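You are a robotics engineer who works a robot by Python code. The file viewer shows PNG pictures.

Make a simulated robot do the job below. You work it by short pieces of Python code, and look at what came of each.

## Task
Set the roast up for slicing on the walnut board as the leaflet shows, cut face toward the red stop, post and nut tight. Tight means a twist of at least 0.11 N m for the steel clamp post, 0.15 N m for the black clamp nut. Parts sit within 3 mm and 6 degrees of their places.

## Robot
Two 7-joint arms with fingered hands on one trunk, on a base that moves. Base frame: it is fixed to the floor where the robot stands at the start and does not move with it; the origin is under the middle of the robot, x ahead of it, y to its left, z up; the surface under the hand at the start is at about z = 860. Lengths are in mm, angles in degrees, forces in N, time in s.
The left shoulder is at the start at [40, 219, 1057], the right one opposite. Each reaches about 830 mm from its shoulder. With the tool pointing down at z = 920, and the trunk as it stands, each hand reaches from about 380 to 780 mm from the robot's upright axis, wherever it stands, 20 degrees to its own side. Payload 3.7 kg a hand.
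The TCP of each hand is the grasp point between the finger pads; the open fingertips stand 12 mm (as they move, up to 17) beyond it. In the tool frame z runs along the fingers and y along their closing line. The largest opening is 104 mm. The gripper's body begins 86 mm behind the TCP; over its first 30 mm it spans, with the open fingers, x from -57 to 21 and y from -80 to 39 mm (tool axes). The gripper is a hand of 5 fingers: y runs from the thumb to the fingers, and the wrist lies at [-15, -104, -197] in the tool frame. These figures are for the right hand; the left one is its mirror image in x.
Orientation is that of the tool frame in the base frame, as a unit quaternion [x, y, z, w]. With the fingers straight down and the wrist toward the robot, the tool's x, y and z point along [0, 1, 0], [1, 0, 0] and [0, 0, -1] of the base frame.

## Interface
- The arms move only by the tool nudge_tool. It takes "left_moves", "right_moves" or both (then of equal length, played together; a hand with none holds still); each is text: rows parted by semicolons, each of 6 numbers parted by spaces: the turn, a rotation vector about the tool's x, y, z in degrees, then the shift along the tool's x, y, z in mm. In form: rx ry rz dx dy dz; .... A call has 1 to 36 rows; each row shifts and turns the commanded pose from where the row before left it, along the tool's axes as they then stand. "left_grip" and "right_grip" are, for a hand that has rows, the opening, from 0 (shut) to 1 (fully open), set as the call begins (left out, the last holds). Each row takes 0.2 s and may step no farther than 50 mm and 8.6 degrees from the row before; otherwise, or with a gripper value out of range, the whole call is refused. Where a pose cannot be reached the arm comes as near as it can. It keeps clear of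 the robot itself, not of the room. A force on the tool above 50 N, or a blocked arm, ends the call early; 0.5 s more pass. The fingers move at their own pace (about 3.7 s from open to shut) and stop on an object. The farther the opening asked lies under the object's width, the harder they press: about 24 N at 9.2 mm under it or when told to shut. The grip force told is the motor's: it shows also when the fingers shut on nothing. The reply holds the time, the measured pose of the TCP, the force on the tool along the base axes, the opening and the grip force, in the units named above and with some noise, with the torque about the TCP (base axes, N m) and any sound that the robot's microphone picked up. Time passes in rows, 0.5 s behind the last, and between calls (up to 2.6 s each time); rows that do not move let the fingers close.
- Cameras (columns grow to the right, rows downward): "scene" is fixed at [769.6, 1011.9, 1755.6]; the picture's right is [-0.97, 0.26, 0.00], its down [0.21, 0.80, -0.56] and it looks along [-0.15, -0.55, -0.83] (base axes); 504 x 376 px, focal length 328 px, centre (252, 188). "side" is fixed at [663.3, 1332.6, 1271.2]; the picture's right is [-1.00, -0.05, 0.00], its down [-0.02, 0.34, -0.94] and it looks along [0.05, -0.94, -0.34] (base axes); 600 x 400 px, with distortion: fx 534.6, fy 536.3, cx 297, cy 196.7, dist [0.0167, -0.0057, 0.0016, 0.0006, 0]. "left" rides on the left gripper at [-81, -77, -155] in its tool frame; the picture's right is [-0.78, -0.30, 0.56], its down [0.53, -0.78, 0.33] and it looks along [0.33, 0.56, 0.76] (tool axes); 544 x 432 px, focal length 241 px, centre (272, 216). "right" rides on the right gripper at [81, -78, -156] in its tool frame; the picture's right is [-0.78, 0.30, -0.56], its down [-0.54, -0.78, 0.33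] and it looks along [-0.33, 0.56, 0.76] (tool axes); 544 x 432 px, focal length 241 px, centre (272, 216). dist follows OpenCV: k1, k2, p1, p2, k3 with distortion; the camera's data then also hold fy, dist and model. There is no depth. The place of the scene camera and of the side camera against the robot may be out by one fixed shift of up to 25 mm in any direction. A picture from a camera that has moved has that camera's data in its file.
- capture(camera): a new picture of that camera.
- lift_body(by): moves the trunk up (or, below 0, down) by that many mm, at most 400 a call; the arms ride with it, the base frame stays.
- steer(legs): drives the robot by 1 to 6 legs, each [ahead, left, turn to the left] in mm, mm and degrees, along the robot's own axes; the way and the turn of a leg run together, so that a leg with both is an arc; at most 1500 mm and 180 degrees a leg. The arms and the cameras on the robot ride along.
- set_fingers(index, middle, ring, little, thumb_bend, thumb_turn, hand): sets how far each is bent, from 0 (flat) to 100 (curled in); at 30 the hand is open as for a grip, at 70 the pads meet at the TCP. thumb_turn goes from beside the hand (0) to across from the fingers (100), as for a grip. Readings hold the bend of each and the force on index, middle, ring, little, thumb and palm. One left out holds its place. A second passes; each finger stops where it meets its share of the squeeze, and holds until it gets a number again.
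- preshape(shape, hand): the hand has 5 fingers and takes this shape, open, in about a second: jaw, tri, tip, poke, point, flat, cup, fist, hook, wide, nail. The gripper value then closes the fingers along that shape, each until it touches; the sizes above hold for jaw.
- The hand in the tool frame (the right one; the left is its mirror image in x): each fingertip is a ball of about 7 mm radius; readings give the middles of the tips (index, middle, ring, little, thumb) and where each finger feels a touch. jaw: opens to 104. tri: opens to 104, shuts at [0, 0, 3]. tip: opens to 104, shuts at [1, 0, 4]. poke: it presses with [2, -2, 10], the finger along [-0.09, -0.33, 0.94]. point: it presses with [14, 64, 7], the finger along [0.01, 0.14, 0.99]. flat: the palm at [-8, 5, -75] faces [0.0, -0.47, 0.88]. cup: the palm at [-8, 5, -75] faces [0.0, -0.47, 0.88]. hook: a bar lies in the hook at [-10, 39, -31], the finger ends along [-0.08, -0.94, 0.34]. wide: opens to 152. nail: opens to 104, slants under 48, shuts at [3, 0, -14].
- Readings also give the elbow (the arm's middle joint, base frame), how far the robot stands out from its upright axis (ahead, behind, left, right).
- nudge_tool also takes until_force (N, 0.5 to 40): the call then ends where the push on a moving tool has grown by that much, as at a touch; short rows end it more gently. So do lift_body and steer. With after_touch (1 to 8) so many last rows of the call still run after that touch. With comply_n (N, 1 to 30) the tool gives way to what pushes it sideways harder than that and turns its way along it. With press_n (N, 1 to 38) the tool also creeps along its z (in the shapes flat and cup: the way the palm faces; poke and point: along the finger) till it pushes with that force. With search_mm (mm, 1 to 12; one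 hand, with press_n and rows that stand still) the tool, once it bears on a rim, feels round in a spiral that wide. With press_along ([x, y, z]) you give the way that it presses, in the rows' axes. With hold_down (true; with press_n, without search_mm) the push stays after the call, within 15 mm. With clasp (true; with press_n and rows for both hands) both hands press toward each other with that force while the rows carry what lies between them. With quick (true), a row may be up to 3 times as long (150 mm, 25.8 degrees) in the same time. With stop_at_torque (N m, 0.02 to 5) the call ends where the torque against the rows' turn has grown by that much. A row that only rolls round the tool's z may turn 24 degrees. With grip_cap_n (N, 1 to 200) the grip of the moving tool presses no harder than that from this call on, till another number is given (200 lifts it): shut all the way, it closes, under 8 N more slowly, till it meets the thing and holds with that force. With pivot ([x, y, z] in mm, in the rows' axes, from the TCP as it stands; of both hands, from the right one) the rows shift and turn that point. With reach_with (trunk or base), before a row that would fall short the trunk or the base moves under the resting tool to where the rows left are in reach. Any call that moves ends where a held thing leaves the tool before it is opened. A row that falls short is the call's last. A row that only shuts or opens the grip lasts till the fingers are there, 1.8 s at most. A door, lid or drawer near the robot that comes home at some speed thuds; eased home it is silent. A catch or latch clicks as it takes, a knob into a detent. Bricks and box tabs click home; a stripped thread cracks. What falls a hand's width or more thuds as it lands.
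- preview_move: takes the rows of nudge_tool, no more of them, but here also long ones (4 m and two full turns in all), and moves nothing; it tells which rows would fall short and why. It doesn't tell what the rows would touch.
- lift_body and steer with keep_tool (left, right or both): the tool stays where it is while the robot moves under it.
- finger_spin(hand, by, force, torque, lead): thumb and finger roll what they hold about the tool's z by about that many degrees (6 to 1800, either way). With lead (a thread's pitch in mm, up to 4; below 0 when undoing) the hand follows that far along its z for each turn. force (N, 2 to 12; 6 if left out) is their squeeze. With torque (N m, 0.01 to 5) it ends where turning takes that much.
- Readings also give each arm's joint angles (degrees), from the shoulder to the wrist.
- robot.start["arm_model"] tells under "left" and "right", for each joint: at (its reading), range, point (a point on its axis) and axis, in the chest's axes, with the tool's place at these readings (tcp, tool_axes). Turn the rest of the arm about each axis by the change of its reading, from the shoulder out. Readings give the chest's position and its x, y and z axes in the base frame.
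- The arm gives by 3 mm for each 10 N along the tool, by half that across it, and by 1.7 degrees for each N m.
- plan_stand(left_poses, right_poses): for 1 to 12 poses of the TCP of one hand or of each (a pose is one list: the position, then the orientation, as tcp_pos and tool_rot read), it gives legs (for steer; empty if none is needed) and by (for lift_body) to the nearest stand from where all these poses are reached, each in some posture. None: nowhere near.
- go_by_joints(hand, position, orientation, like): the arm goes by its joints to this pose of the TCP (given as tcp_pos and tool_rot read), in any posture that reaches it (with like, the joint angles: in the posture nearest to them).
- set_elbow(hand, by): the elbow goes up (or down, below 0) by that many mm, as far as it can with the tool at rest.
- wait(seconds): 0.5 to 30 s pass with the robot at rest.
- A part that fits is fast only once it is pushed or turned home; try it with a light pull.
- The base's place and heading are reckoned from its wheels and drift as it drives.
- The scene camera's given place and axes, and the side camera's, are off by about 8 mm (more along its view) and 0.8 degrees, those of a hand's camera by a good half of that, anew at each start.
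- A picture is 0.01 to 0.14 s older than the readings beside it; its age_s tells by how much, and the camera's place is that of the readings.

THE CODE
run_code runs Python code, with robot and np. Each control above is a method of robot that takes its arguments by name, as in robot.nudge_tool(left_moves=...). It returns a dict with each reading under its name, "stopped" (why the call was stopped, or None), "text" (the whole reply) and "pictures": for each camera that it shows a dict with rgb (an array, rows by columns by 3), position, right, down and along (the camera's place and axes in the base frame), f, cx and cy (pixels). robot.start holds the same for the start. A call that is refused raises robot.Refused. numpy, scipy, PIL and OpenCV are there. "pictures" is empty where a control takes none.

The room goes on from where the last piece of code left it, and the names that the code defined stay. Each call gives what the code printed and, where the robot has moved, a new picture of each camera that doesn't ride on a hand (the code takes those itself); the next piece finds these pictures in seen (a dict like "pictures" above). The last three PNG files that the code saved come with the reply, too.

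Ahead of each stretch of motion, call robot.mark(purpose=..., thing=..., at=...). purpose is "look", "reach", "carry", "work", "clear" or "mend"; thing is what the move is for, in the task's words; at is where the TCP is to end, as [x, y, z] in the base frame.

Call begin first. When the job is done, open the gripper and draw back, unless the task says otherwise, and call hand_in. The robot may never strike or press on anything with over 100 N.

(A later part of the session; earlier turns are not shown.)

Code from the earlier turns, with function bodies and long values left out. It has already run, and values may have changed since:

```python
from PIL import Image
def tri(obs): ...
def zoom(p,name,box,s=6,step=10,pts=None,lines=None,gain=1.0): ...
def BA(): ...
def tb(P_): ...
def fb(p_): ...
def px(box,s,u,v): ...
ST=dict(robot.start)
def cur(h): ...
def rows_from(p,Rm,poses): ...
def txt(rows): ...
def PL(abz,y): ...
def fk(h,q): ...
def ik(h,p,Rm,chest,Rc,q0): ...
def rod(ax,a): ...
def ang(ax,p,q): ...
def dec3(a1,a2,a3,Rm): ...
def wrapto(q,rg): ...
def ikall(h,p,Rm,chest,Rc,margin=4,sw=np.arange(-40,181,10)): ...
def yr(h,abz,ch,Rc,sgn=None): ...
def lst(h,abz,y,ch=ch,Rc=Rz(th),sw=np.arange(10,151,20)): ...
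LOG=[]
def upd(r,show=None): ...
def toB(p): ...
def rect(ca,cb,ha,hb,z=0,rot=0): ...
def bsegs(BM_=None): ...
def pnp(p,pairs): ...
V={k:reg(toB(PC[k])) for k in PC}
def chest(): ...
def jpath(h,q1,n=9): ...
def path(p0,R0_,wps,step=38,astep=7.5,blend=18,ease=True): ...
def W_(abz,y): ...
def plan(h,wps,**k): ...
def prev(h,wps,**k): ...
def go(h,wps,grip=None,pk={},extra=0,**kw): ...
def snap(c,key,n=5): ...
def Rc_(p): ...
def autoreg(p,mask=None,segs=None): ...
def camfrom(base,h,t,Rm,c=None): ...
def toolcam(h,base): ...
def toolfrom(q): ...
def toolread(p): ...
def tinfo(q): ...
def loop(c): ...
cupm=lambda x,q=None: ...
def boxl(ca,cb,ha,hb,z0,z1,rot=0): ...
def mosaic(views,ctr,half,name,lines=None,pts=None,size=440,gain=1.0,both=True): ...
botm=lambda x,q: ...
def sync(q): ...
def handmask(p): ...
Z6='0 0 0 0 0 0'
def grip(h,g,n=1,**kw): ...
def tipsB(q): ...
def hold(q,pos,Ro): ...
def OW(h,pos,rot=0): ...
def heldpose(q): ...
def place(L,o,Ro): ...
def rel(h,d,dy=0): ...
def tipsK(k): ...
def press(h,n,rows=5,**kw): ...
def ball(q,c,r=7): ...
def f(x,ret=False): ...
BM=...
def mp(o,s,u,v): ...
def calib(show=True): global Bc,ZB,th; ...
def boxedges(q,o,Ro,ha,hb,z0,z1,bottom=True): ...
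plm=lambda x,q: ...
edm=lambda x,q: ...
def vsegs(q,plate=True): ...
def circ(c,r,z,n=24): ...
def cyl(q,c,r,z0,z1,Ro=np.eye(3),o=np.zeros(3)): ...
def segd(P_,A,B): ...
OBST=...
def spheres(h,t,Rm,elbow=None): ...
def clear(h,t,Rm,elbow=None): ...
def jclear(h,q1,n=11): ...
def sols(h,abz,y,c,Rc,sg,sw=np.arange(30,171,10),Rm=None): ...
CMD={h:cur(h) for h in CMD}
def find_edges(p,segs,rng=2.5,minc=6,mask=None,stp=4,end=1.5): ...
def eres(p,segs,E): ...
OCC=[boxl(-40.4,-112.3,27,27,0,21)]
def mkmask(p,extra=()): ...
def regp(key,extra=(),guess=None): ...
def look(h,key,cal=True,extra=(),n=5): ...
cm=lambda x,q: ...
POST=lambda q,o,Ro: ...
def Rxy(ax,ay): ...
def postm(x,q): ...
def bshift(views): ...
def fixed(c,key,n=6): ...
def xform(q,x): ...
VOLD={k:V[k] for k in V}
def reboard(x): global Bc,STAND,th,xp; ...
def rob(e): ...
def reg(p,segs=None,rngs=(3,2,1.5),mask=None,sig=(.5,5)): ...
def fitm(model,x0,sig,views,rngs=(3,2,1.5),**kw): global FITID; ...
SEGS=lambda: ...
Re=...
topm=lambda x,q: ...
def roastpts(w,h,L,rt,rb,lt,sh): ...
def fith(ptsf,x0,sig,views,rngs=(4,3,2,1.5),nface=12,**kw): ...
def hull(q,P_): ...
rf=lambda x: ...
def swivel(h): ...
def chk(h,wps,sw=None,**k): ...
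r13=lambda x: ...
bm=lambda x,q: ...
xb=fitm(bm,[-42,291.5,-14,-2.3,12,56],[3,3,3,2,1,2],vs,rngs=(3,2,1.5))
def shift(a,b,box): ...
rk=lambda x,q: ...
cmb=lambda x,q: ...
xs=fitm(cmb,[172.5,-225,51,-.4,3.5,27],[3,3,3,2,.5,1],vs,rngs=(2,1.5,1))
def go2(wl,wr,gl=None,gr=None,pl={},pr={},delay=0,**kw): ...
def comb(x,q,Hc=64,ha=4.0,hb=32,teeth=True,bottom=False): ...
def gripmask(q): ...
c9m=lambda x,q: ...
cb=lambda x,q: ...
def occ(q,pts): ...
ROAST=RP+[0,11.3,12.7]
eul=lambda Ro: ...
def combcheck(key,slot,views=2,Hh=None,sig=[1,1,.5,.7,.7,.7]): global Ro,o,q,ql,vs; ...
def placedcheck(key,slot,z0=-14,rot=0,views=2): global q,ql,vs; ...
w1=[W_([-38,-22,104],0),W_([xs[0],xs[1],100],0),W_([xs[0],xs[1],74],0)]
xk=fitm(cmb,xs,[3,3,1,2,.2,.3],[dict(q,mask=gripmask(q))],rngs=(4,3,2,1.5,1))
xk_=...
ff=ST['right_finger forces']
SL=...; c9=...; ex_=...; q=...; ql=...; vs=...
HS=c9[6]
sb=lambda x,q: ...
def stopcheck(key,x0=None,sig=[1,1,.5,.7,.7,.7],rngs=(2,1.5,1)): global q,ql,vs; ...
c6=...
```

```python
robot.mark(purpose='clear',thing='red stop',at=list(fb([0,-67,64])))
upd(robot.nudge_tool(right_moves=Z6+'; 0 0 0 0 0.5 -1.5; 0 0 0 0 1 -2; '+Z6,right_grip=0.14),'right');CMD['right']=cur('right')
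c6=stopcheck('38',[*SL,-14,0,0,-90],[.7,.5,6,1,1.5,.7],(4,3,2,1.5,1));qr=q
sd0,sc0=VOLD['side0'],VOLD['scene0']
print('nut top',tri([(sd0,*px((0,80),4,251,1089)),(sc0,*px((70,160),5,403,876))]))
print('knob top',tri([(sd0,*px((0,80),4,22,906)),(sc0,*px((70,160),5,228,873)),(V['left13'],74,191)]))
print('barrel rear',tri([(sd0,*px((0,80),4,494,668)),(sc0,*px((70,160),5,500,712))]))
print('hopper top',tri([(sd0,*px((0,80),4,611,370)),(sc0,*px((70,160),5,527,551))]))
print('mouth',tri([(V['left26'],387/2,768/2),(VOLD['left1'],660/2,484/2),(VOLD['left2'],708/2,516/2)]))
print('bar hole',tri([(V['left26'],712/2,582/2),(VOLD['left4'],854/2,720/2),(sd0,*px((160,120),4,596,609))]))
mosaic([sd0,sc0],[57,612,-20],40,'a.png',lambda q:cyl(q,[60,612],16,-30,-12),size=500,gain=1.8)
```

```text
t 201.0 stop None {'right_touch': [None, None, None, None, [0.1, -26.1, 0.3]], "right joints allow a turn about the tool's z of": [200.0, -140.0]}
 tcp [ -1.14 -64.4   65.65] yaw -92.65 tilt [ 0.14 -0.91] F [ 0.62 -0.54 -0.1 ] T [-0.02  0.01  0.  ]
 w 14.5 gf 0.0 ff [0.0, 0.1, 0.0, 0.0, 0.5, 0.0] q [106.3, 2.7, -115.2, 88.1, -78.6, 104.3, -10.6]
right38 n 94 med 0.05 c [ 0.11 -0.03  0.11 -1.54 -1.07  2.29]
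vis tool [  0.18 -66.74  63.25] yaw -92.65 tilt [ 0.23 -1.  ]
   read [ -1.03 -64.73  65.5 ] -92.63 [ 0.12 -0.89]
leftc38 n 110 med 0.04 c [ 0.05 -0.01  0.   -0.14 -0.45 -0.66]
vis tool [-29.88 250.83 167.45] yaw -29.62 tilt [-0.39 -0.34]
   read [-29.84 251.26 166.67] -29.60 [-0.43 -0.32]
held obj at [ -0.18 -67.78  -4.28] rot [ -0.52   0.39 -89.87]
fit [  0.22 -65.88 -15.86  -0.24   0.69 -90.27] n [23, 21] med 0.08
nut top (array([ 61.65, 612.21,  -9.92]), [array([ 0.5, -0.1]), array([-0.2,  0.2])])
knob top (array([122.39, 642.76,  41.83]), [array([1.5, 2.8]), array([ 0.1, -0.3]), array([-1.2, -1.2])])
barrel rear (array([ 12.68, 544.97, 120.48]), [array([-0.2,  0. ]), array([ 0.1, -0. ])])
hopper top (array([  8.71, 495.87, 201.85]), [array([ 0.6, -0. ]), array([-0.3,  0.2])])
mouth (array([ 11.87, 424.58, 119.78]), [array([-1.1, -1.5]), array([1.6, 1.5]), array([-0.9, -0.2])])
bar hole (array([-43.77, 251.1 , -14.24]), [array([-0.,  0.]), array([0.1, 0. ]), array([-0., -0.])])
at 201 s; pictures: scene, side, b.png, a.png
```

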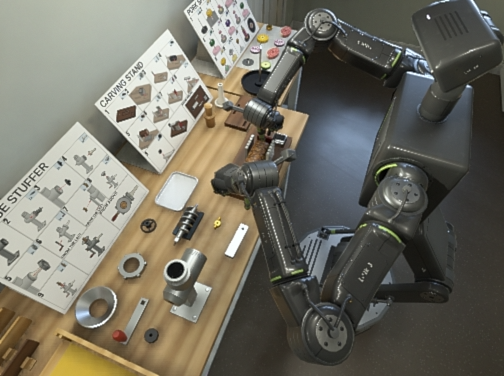

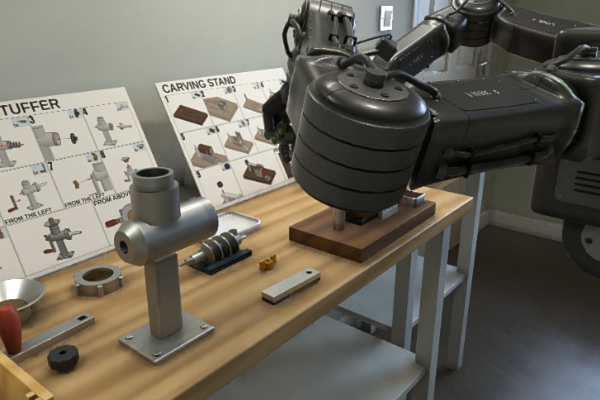

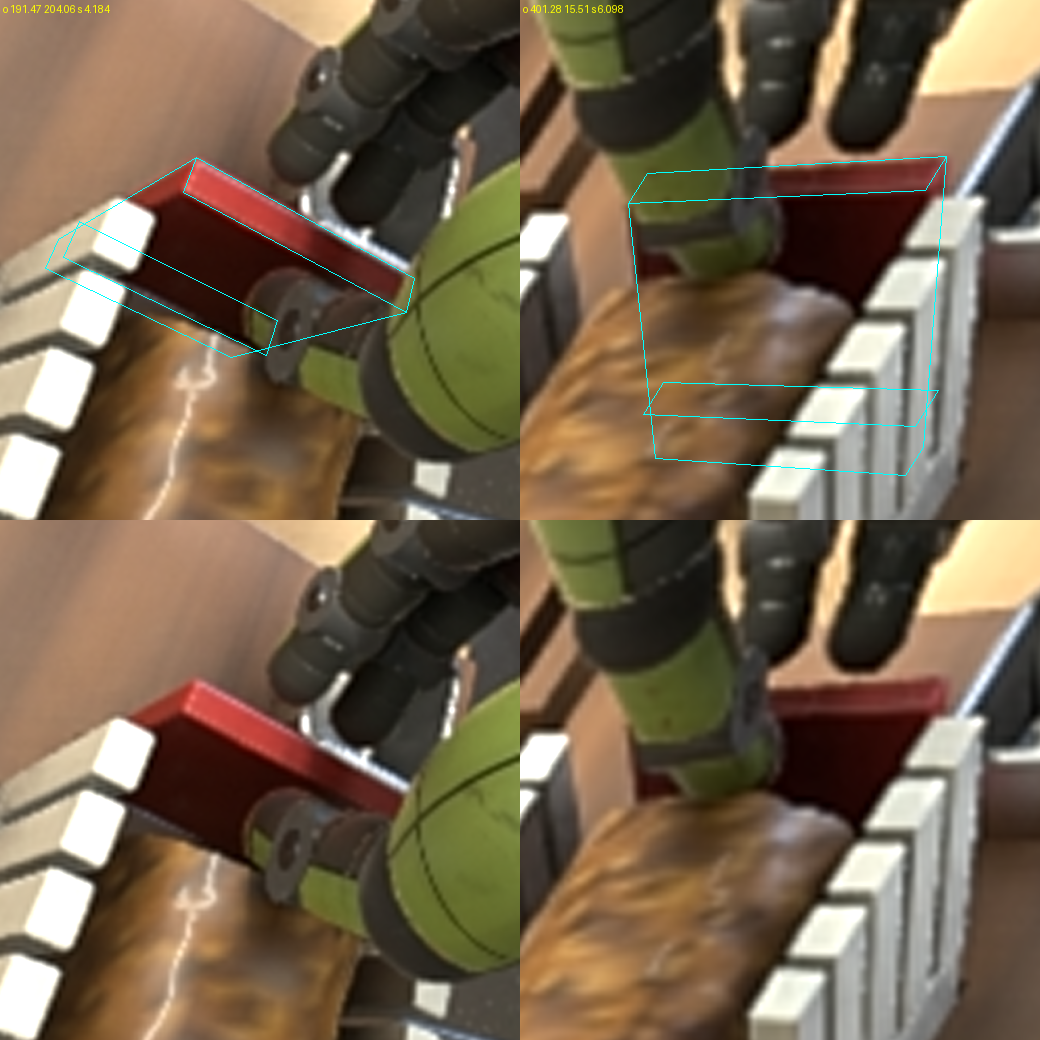

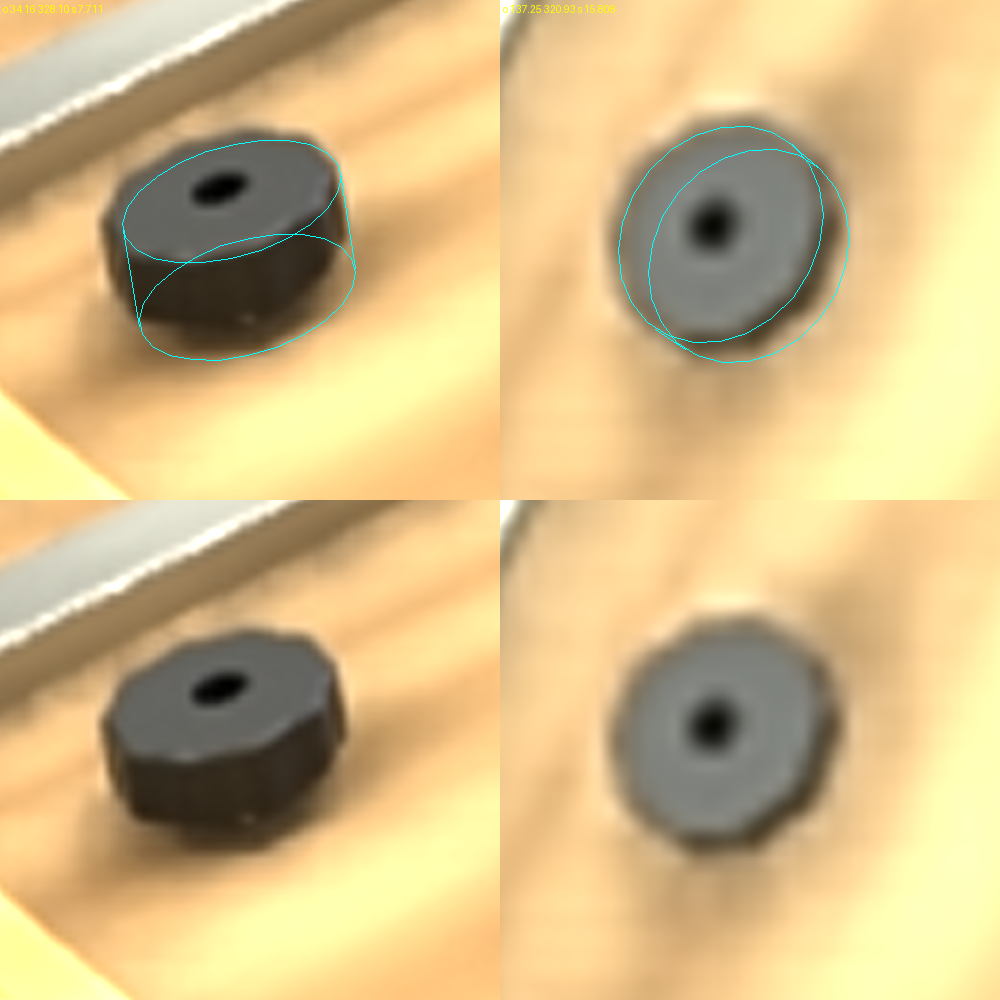

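```python
import inspect
print(OBST)
print(xb)
print(cur('left'),cur('right'))
print(ST.keys())
```

```text
{'barrel': ([0, 435, 135], [0, 535, 135], 42), 'hopper': ([2, 497, 130], [2, 497, 185], 36), 'col': ([2, 497, -30], [2, 497, 130], 25), 'spit': ([140, -400, -30], [140, -400, 185], 8), 'tamper': ([238, -125, -30], [238, -125, 62], 22), 'horn': ([245, -247, -30], [245, -247, 68], 12), 'crank': ([120, 640, -20], [120, 640, 30], 16), 'post': ([0, 100.6, 0], [0, 100.6, 85], 11)}
[-41.19 291.85 -14.87  -4.08  12.8   54.42]
(array([ 683.5,  555.6, 1055.2]), array([[ 0.9 ,  0.43, -0.01],
       [ 0.43, -0.9 ,  0.  ],
       [-0.01, -0.  , -1.  ]])) (array([527.1, 280. , 953.9]), array([[ 0.8 , -0.61, -0.01],
       [-0.61, -0.79, -0.01],
       [ 0.  ,  0.02, -1.  ]]))
dict_keys(['stopped', 'text', 'time', 'left_tcp_pos', 'left_tool_rot', 'left_contact_force', 'left_torque', 'left_grip_width', 'left_grasp_force', 'left_shape', 'left_bend', 'left_finger forces', 'left_fingertips', 'left_joint angles', 'left_elbow', 'right_tcp_pos', 'right_tool_rot', 'right_contact_force', 'right_torque', 'right_grip_width', 'right_grasp_force', 'right_shape', 'right_bend', 'right_finger forces', 'right_fingertips', 'right_joint angles', 'right_elbow', 'trunk travel left (down, up)', 'robot x, y, heading', 'stands out', 'chest position', 'chest axes', 'pictures', 'arm_model', "right joints allow a turn about the tool's z of", 'right_touch', 'left_mean force', 'right_mean force', 'stopped in row 3 (right hand)', 'stopped in row 8 (right hand)', 'stopped in row 2 (right hand)', "left joints allow a turn about the tool's z of", 'left_touch', 'fingers rolled', 'strokes', 'stopped in row 6 (left hand)', 'stopped in row 14 (left hand)'])
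at 201 s; pictures: none, as the robot has not moved
```

```python
qs=fixed('side','side40');qc=fixed('scene','scene40')
ql=look('left','left40',cal=False)
def big(q,name,s=2,gain=1.0):
    Image.fromarray(np.clip(q['rgb']*gain,0,255).astype(np.uint8)).resize((q['rgb'].shape[1]*s,q['rgb'].shape[0]*s),Image.BICUBIC).save(name)
big(qs,'a.png');big(qc,'b.png');big(ql,'c.png')
print(len(OCC));print([ (np.round(np.min(o,0)),np.round(np.max(o,0))) for o in OCC])
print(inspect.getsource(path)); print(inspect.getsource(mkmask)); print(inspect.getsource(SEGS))
```

```text
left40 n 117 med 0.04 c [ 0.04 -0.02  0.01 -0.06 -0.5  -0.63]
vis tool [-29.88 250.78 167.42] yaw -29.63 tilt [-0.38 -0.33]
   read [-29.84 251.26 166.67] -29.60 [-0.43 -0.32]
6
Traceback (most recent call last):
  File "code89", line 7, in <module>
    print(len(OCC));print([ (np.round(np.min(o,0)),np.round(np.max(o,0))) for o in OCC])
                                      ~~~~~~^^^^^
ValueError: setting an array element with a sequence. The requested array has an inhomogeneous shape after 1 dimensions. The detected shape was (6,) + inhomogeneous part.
at 201 s; pictures: a.png, b.png, c.png
```

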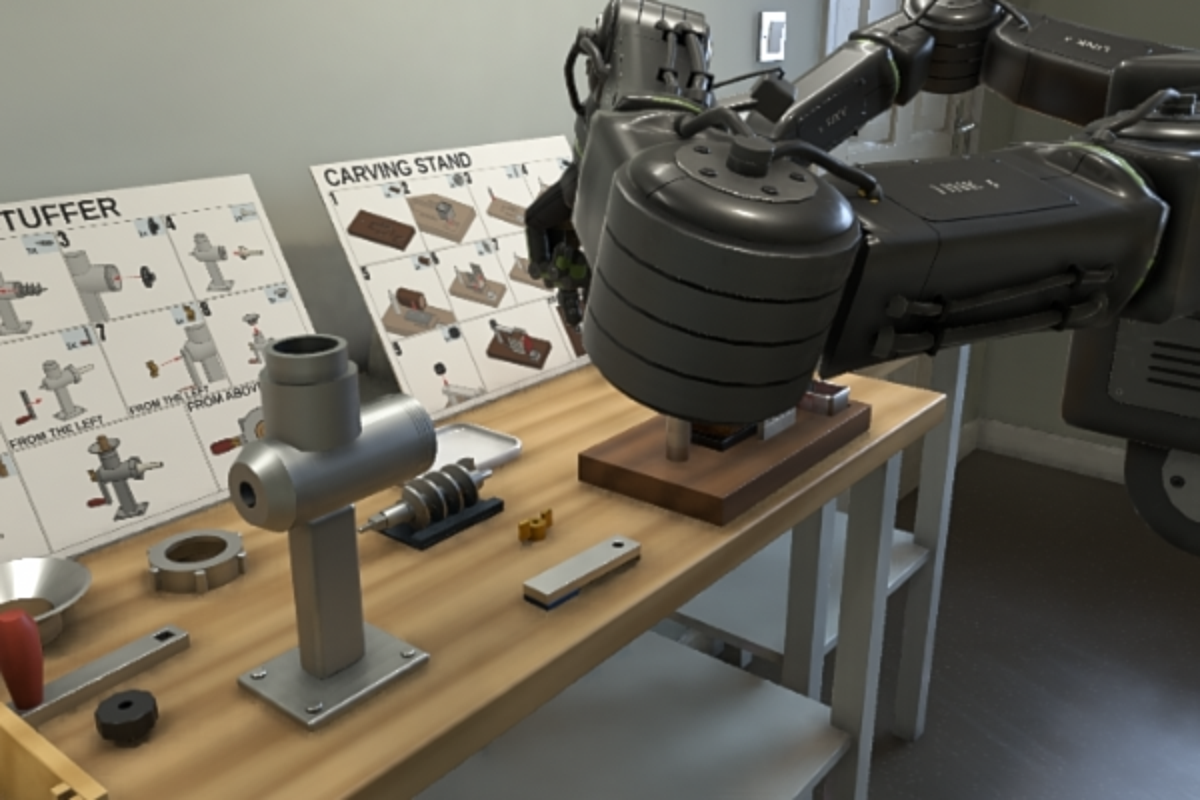

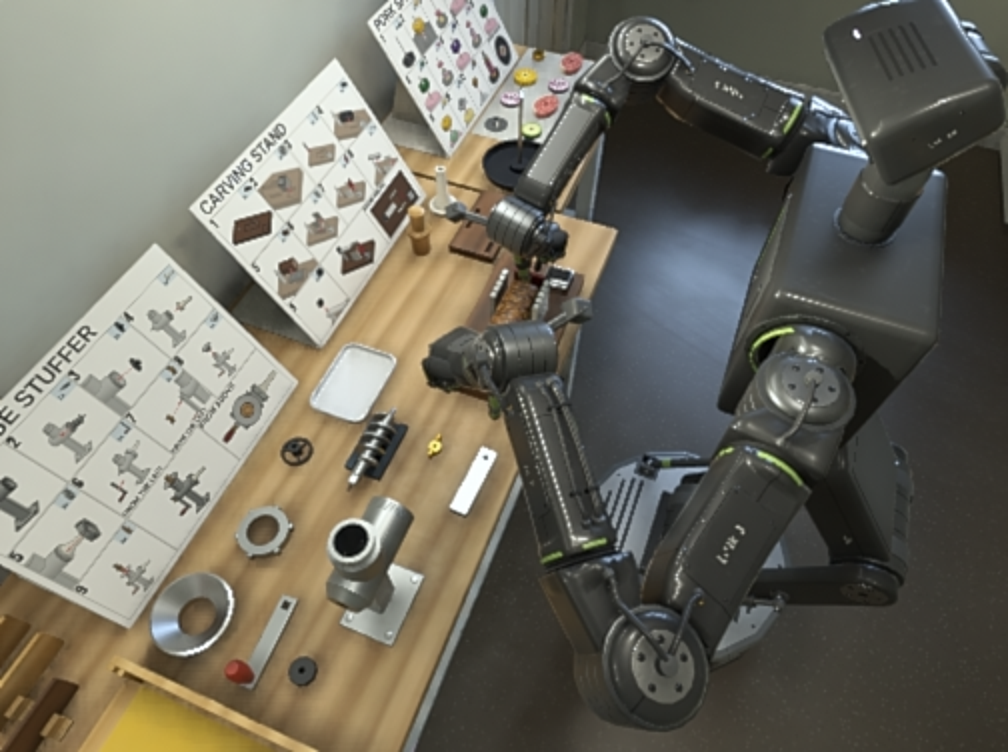

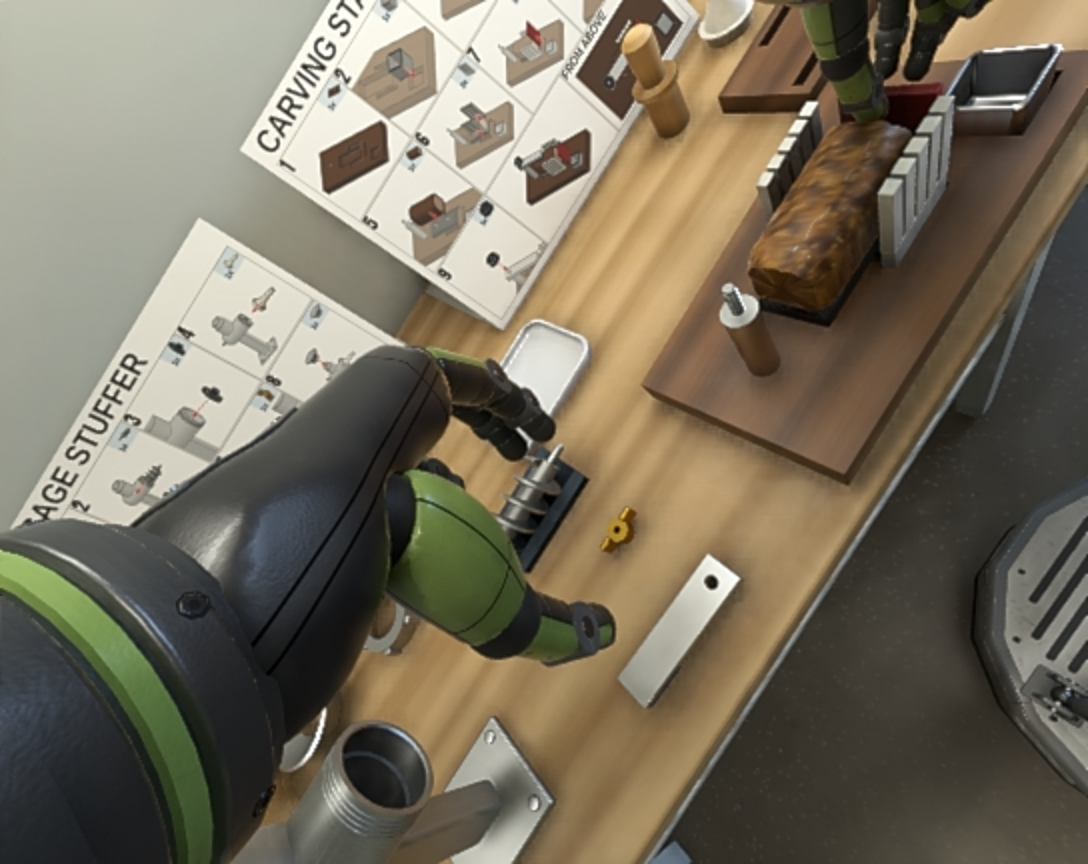

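```python
mosaic([qs,ql],[-41,292,-20],70,'a.png',lines=lambda q:boxl(xb[0],xb[1],xb[4],xb[5],xb[2]-10,xb[2],xb[3]),size=600)
c,Rc=chest()
print('swivel now',swivel('left'))
for nm,P_,y in [('pick',(-41.5,288,-15),-4),('mid',(-30,200,130),-60),('mid',(-20,140,130),-120),('hover',(0,64,115),-180),('place',(0,64,82),-180)]:
    print(nm,P_,y)
    for s_,q1,e in sols('left',P_,y,c,Rc,-1): print('  ',s_,np.round(q1),np.round(tb(e)))
print(robot.start['arm_model']['left'])
```

```text
swivel now 83
pick (-41.5, 288, -15) -4
   30 [ -1.  27.   8. 133.  28. -93.  11.] [-373.  374.   10.]
   40 [ -3.  36.   4. 133.  31. -88.  19.] [-376.  414.   35.]
   50 [ -3.  45.  -1. 133.  34. -83.  27.] [-375.  450.   66.]
   60 [ -2.  54.  -6. 133.  36. -78.  35.] [-370.  480.  101.]
   70 [  1.  63. -13. 133.  37. -72.  43.] [-361.  505.  141.]
   80 [  8.  71. -24. 133.  37. -67.  51.] [-348.  522.  183.]
   90 [ 28.  78. -48. 133.  37. -61.  60.] [-332.  532.  226.]
   100 [  75.   81. -100.  133.   35.  -55.   69.] [-314.  534.  269.]
   110 [ 113.   76. -142.  133.   33.  -50.   79.] [-293.  528.  311.]
mid (-30, 200, 130) -60
   30 [  37.   34.   -5.  122.   74. -110.  -11.] [-212.  397.   91.]
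   40 [  38.   42.  -11.  122.   79. -101.   -9.] [-223.  432.  116.]
   50 [ 41.  51. -18. 122.  83. -92.  -8.] [-233.  462.  147.]
   60 [ 47.  58. -29. 122.  88. -83.  -7.] [-243.  486.  184.]
   70 [ 57.  65. -43. 122.  92. -74.  -7.] [-251.  504.  224.]
   80 [ 75.  70. -65. 122.  96. -65.  -8.] [-258.  514.  267.]
   90 [101.  72. -95. 122. 101. -56.  -9.] [-264.  517.  311.]
   100 [ 124.   69. -123.  122.  107.  -47.  -12.] [-268.  512.  355.]
   110 [ 140.   63. -142.  122.  115.  -39.  -17.] [-270.  500.  398.]
mid (-20, 140, 130) -120
   50 [  61.   34.  -39.   96.  103. -108.  -58.] [-143.  387.  173.]
   60 [  67.   40.  -50.   96.  109. -100.  -60.] [-145.  409.  204.]
   70 [ 75.  44. -62.  96. 115. -93. -63.] [-148.  425.  237.]
   80 [ 85.  46. -75.  96. 122. -86. -67.] [-151.  434.  273.]
   90 [ 95.  47. -90.  96. 128. -80. -71.] [-154.  438.  310.]
   100 [ 105.   46. -105.   96.  136.  -74.  -76.] [-157.  435.  347.]
   110 [ 115.   44. -118.   96.  144.  -69.  -83.] [-160.  425.  383.]
   120 [ 123.   40. -130.   96.  153.  -65.  -90.] [-163.  409.  416.]
hover (0, 64, 115) -180
   100 [  98.   15.  -99.   69.  130. -107. -121.] [-79. 278. 329.]
   110 [ 103.   13. -109.   69.  137. -103. -125.] [-82. 271. 355.]
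   120 [ 108.   11. -118.   69.  145.  -99. -130.] [-87. 261. 379.]
   130 [ 113.    8. -127.   69.  152.  -96. -135.] [-93. 247. 402.]
   140 [ 117.    5. -136.   69.  160.  -94. -140.] [-101.  229.  421.]
place (0, 64, 82) -180
   90 [  89.   15.  -90.   69.  121. -109. -119.] [-77. 280. 284.]
   100 [  95.   15. -100.   69.  128. -104. -123.] [-77. 277. 311.]
   110 [ 100.   13. -110.   69.  135. -100. -127.] [-79. 270. 338.]
   120 [ 105.   11. -119.   69.  143.  -96. -131.] [-83. 260. 362.]
   130 [ 110.    8. -128.   69.  150.  -93. -136.] [-87. 245. 384.]
   140 [ 114.    4. -137.   69.  158.  -90. -141.] [-93. 227. 404.]
{'at': [9.74, 117.75, 28.55, 90.08, 114.41, -88.47, 12.93], 'range': [[-66.0, 170.0], [-23.0, 147.0], [-147.0, 147.0], [2.0, 144.0], [-164.0, 164.0], [-115.0, 115.0], [-172.0, 172.0]], 'point': [[39.1, 148.5, 0.9], [39.1, 217.0, 1.1], [31.5, 301.1, 44.9], [29.8, 492.9, 158.5], [102.6, 489.5, 220.7], [260.7, 444.7, 333.2], [293.8, 444.9, 289.3]], 'axis': [[0.0, -1.0, -0.002], [0.9854, -0.0003, 0.1701], [0.0792, -0.884, -0.4607], [0.6032, 0.4104, -0.6839], [-0.7938, 0.2249, -0.5651], [-0.1782, -0.9743, -0.1375], [-0.6026, -0.0024, 0.7981]], 'slides': [False, False, False, False, False, False, False], 'tcp': [365.3, 430.3, 136.0], 'tool_axes': [[-0.0004, 1.0, 0.0028], [1.0, 0.0004, 0.0009], [0.0009, 0.0028, -1.0]]}
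at 201 s; pictures: a.png
```

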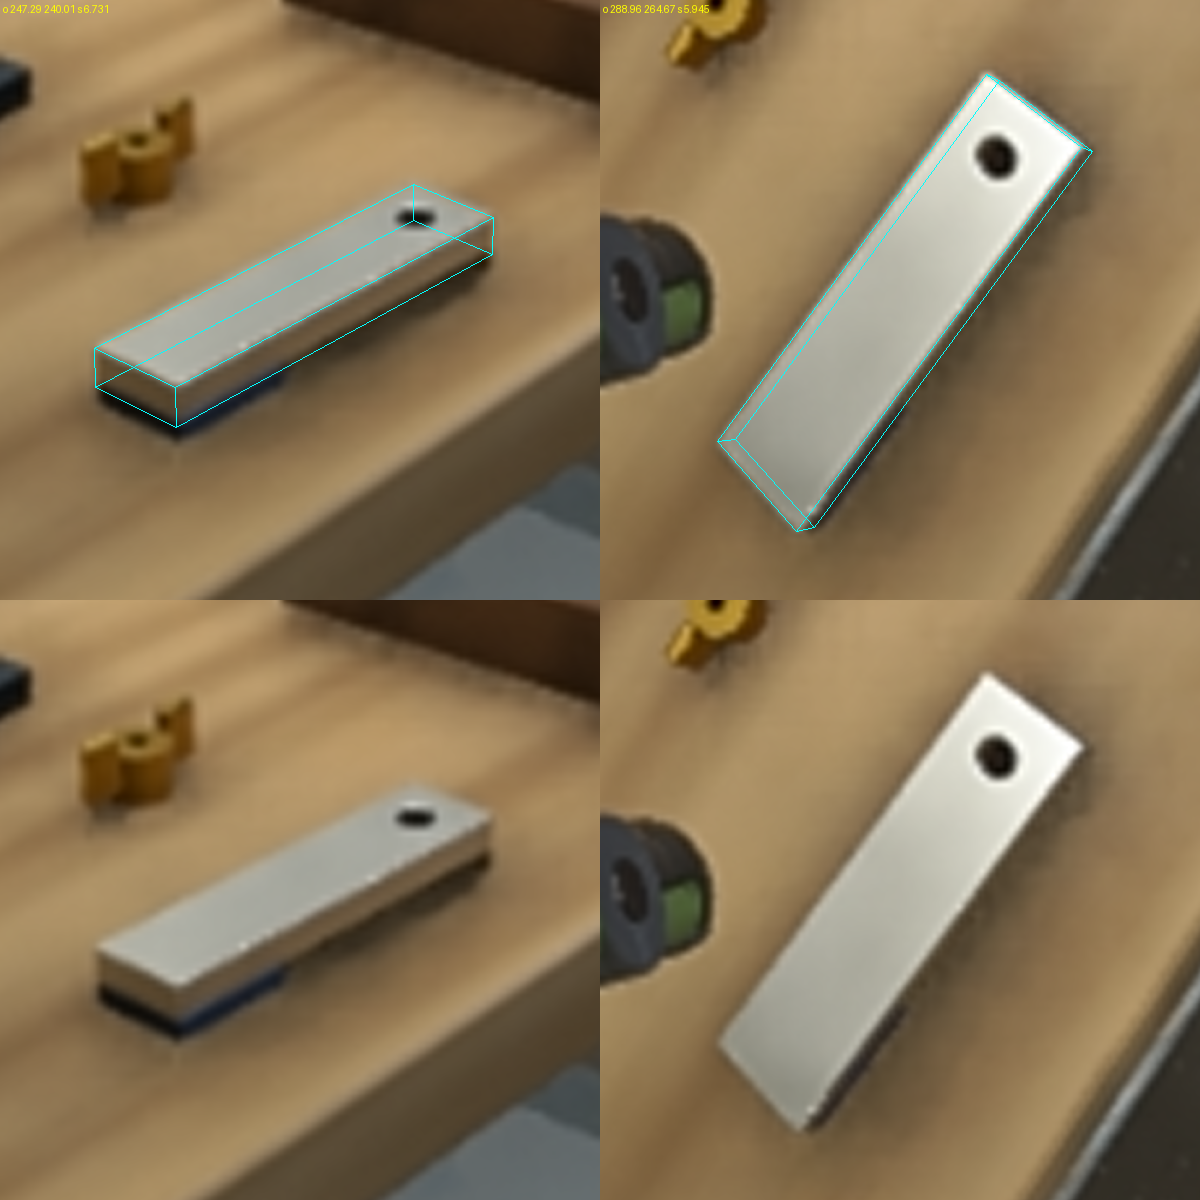

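```python
seenw={}
for r in LOG:
    for h in('left','right'):
        if r.get(h+'_shape')=='tri' and h+'_fingertips' in r:
            w=round(float(r[h+'_grip_width'])/3)*3
            seenw[(h,w)]=(r[h+'_grip_width'],np.array(r[h+'_fingertips']))
for k in sorted(seenw): print(k[0],seenw[k][0],seenw[k][1][[0,1,4]].tolist())
print(np.array(ST['right_fingertips']))
OCC.append(boxl(0,-67,32,4,0,59))
print([np.round(np.concatenate(o).min(0)).tolist()+np.round(np.concatenate(o).max(0)).tolist() for o in OCC])
wl=[W_((-40.5,290,22),-4.1)]
wr=[rel('right',(0,0,45)),W_((-70,-190,200),-30)]
chk('left',wl);chk('right',wr)
prev('left',wl);prev('right',wr)
```

```text
left 9.0 [[-10.7, 9.0, 3.6], [9.9, 7.8, 4.9], [-2.6, -17.6, 3.6]]
left 13.2 [[-8.5, 10.0, 3.6], [9.2, 10.5, 4.7], [-0.1, -19.1, 3.3]]
left 37.5 [[-9.6, 25.3, 3.5], [9.7, 25.5, 3.6], [-0.1, -27.2, 3.1]]
left 38.2 [[-8.9, 26.2, 4.5], [9.2, 26.3, 4.4], [0.2, -27.0, 2.8]]
left 43.4 [[-7.9, 27.0, 4.0], [9.1, 27.0, 3.5], [2.0, -33.6, 4.0]]
left 45.1 [[-9.0, 27.6, 4.1], [8.9, 29.1, 4.2], [0.1, -33.3, 2.8]]
left 68.5 [[-9.4, 40.1, 3.8], [9.1, 40.9, 3.5], [-0.2, -42.1, 3.2]]
left 72.1 [[-8.8, 44.4, 3.4], [9.1, 43.9, 2.6], [0.5, -45.1, 2.9]]
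left 73.6 [[-9.0, 43.1, 3.7], [9.1, 44.6, 4.1], [-0.2, -43.3, 3.1]]
left 78.3 [[-9.4, 44.8, 3.4], [9.3, 44.9, 3.4], [-0.8, -45.9, 3.0]]
left 98.7 [[-9.3, 56.7, 2.9], [8.7, 53.2, 5.5], [0.7, -57.4, 2.0]]
right 1.3 [[9.0, 8.6, 4.2], [-8.0, 9.7, 2.9], [-0.3, -8.2, 3.0]]
right 3.5 [[8.2, 7.5, 4.1], [-9.6, 8.8, 4.1], [0.8, -9.9, 3.0]]
right 14.5 [[9.1, 13.8, 3.5], [-7.9, 14.0, 4.5], [-0.4, -16.0, 3.1]]
right 20.7 [[8.8, 18.8, 4.5], [-8.6, 19.1, 4.1], [0.2, -18.8, 3.2]]
right 28.4 [[9.1, 20.8, 3.9], [-9.0, 21.2, 4.3], [0.4, -22.6, 2.8]]
right 39.1 [[9.6, 26.2, 3.8], [-9.1, 26.1, 3.8], [-0.6, -29.3, 3.0]]
right 59.3 [[9.2, 37.7, 4.9], [-8.7, 37.0, 4.9], [-0.1, -39.6, 3.1]]
right 62.8 [[8.8, 37.9, 3.8], [-9.0, 38.6, 4.2], [-0.6, -39.7, 2.9]]
right 66.6 [[9.2, 37.3, 4.4], [-9.0, 38.9, 3.2], [-0.2, -43.6, 3.2]]
right 70.0 [[9.1, 43.3, 4.5], [-8.4, 42.9, 4.4], [-0.2, -43.2, 2.7]]
right 71.5 [[9.4, 41.6, 4.1], [-8.7, 41.6, 3.9], [-0.4, -42.8, 3.0]]
right 102.4 [[7.6, 58.2, 3.6], [-9.2, 59.5, 4.0], [0.4, -58.9, 2.3]]
[[  9.1  13.8   3.5]
 [ -7.9  14.    4.5]
 [-24.4  -7.  -56.8]
 [-36.4  -8.8 -61.9]
 [ -0.4 -16.    3.1]]
[[-67.0, -139.0, 0.0, -13.0, -85.0, 21.0], [-13.0, 88.0, 0.0, 13.0, 114.0, 96.0], [-27.0, -44.0, 0.0, 27.0, 64.0, 12.0], [-28.0, -44.0, 0.0, 28.0, 64.0, 66.0], [30.0, -55.0, 0.0, 44.0, 15.0, 67.0], [-44.0, -55.0, 0.0, -30.0, 15.0, 67.0], [-32.0, -71.0, 0.0, 32.0, -63.0, 59.0]]
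sw 83 [('barrel', 6, 117), ('barrel', 6, 95), ('barrel', 6, 74), ('barrel', 6, 60), ('barrel', 6, 54), ('barrel', 6, 53)] elbow end [-342.67  527.41  201.7 ]
sw 119 [('post', 1, 90), ('post', 1, 95), ('post', 1, 110), ('post', 1, 129), ('post', 1, 149), ('post', 1, 170), ('post', 1, 192), ('post', 1, 215), ('spit', 2, 222), ('spit', 2, 215), ('spit', 2, 211), ('spit', 2, 210)] elbow end [-254.75 -418.35  480.67]
every row is in reach
every row is in reach
at 201 s; pictures: scene, side
```

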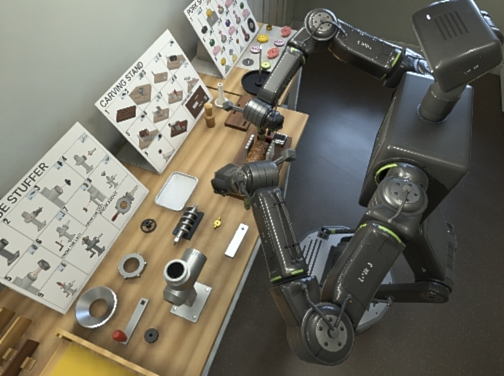

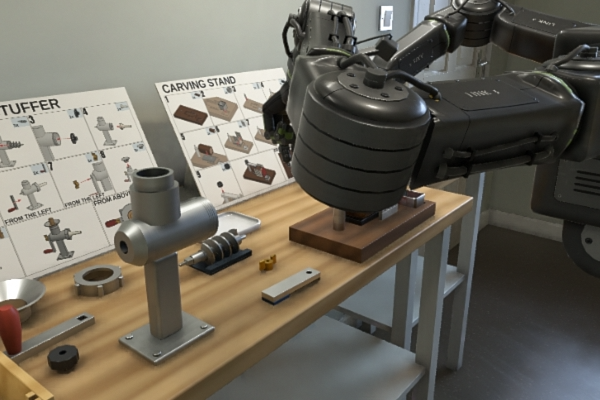

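```python
wl=[W_((-40.5,290,15),-4.1)]
wr=[rel('right',(0,0,50)),W_((-90,-310,175),0)]
chk('right',wr);r=prev('right',wr)
assert 'every row' in r['text']
robot.mark(purpose='reach',thing='clamp bar',at=list(fb((-40.5,290,-15))))
r=go2(wl,wr,gl=48/104,pl=dict(step=22),pr=dict(blend=12))
ql=look('left','left41');qs=fixed('side','side41');qc=fixed('scene','scene41')
xb2=fitm(bm,xb,[3,3,1,3,.5,1],[ql,V['left40'],qs])
print(tipsB(ql))
mosaic([qs,ql],[-41,292,-10],70,'a.png',lines=lambda q:boxl(xb2[0],xb2[1],xb2[4],xb2[5],xb2[2]-10,xb2[2],xb2[3]),pts=tipsB(ql),size=600,both=False)
big(ql,'c.png')
```

```text
sw 119 [('post', 1, 90), ('post', 1, 96), ('post', 1, 113), ('post', 1, 135), ('post', 1, 158), ('post', 1, 182), ('post', 1, 207), ('spit', 3, 205), ('spit', 2, 194), ('spit', 2, 184), ('spit', 2, 175), ('spit', 2, 168), ('spit', 2, 163), ('spit', 2, 159), ('spit', 2, 157), ('spit', 2, 157)] elbow end [-390.48 -529.61  295.99]
every row is in reach
t 205.3 stop None {"left joints allow a turn about the tool's z of": [220.0, -110.0], "right joints allow a turn about the tool's z of": [310.0, -30.0]}
 tcp [-42.53 291.41  13.45] yaw -3.76 tilt [-0.51  0.03] F [ 0.35  0.37 -0.2 ] T [-0.03  0.02  0.01]
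 w 47.6 gf 0.0 ff [0.1, 0.0, 0.0, 0.0, 0.0, 0.0] q [68.5, 82.9, -86.2, 134.9, 42.7, -59.1, 63.3]
t 205.3 stop None {"left joints allow a turn about the tool's z of": [220.0, -110.0], "right joints allow a turn about the tool's z of": [310.0, -30.0]}
 tcp [ -90.83 -311.85  173.05] yaw -0.28 tilt [ 0.25 -0.26] F [-0.61 -0.18  0.6 ] T [ 0.02  0.01 -0.01]
 w 13.6 gf 0.2 ff [0.1, 0.1, 0.0, 0.0, 0.0, 0.1] q [138.6, 89.9, -117.6, 139.3, -102.0, 78.7, -130.8]
left41 n 86 med 0.04 c [ 0.09  0.05  0.09  0.95  0.47 -1.2 ]
vis tool [-43.83 289.61  13.61] yaw -3.94 tilt [-0.42 -0.01]
   read [-42.67 290.66  13.4 ] -3.80 [-0.43  0.01]
fit [-41.2  291.91 -14.73  -3.9   12.87  54.48] n [44, 41, 25] med 0.08
[array([-13.71, 279.11,   9.69]), array([-11.99, 296.84,   8.87]), array([-48.58, 315.04,  69.64]), array([-48.29, 327.35,  75.63]), array([-74.42, 292.52,  10.73])]
at 205 s; pictures: scene, side, a.png, c.png
```

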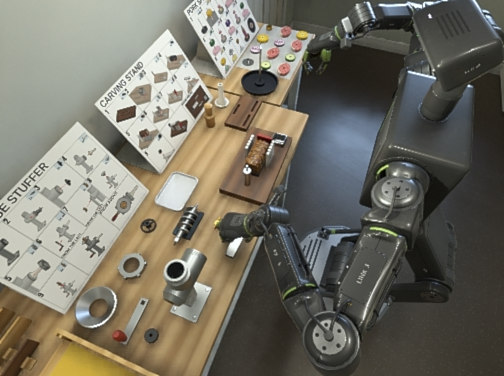

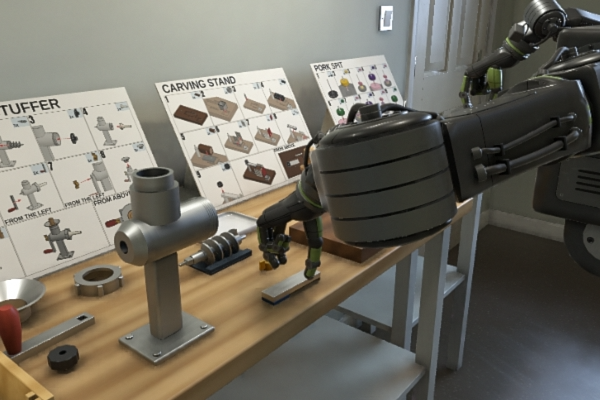

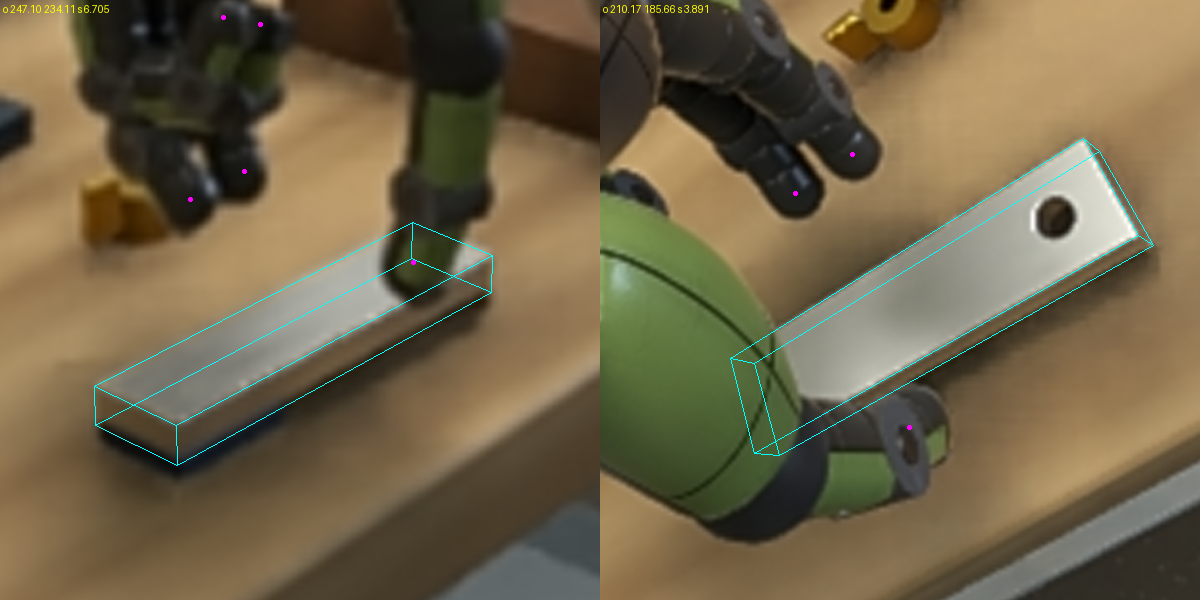

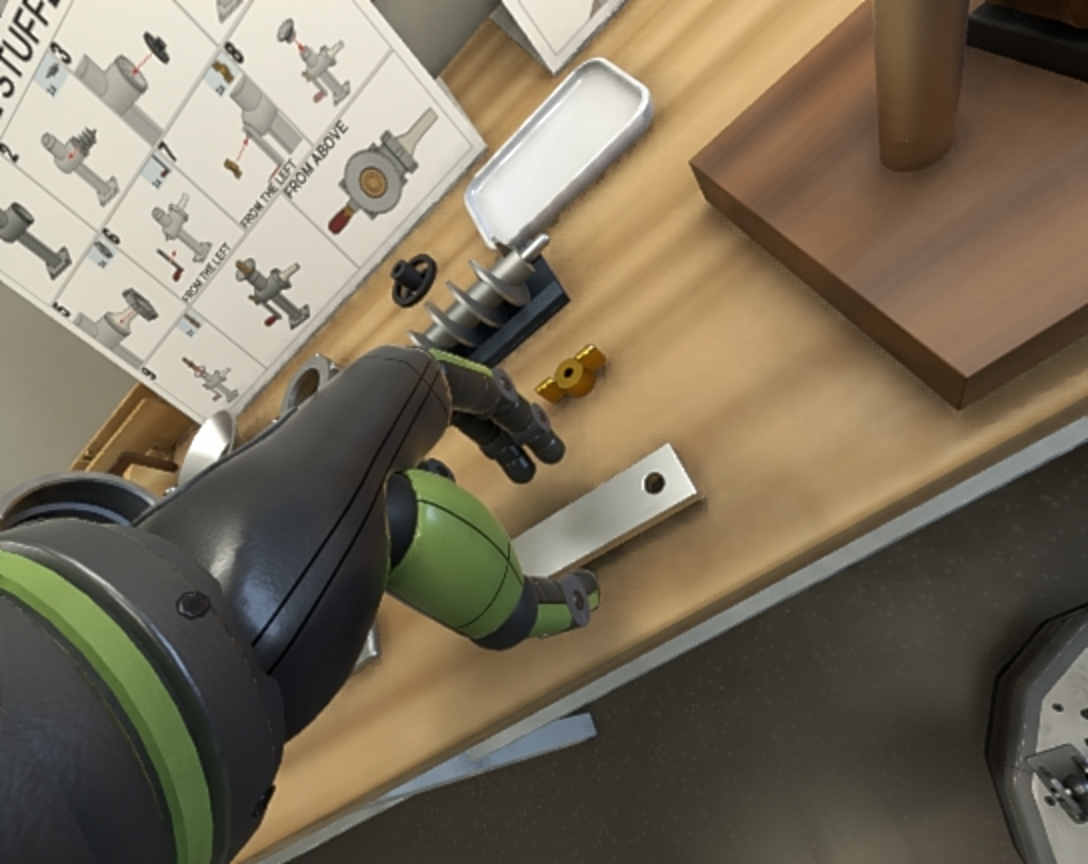

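```python
xb=xb2
hx=fitm(cm,[-43.8,251.1,xb[2],4.7],[2,2,.3,1],[ql,V['left40']],end=0.3,stp=1)
sync(ql)
r=go('left',[W_((-40.8,290.3,0),-3.9),W_((-40.6,290.3,-15.6),-3.9)],pk=dict(step=12,blend=4),until_force=4)
ql=look('left','left42');qs=fixed('side','side42')
x_=fitm(bm,xb,[3,3,.3,3,.1,.1],[ql])
print(tipsB(ql))
mosaic([qs,ql],[-41,292,-10],70,'a.png',lines=lambda q:boxl(xb[0],xb[1],xb[4],xb[5],xb[2]-10,xb[2],xb[3])+[circ(hx[:2],hx[3],hx[2])],pts=tipsB(ql),size=600,both=False)
```

```text
fit [-43.9  251.61 -14.72   4.86] n [24, 12] med 0.08
t 206.9 stop None {'left_touch': [[-12.9, 32.6, 11.9], [13.0, 29.4, 11.1], None, None, None], "left joints allow a turn about the tool's z of": [220.0, -110.0]}
 tcp [-39.81 291.34 -16.65] yaw -3.87 tilt [-0.1   0.06] F [-0.16 -0.11  1.1 ] T [-0.07 -0.06  0.02]
 w 47.5 gf 0.0 ff [1.1, 0.5, 0.1, 0.1, 0.0, 0.1] q [64.5, 81.1, -88.2, 132.2, 36.6, -55.8, 66.1]
 rows 4 meas-cmd [ 0.79  1.04 -1.05] [0.06 0.1  0.03]
left42 n 78 med 0.06 c [ 0.06  0.02  0.05  0.51  0.46 -0.89]
vis tool [-40.54 290.52 -16.53] yaw -3.91 tilt [-0.15 -0.02]
   read [-39.65 291.05 -16.77] -3.83 [-0.16 -0.01]
fit [-41.07 291.71 -14.78  -4.19  12.79  54.48] n [42] med 0.07
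[array([-10.46, 280.55, -20.7 ]), array([ -9.11, 297.3 , -19.51]), array([-45.57, 315.95,  39.48]), array([-45.31, 328.26,  45.48]), array([-71.12, 293.41, -19.55])]
at 207 s; pictures: scene, side, a.png
```

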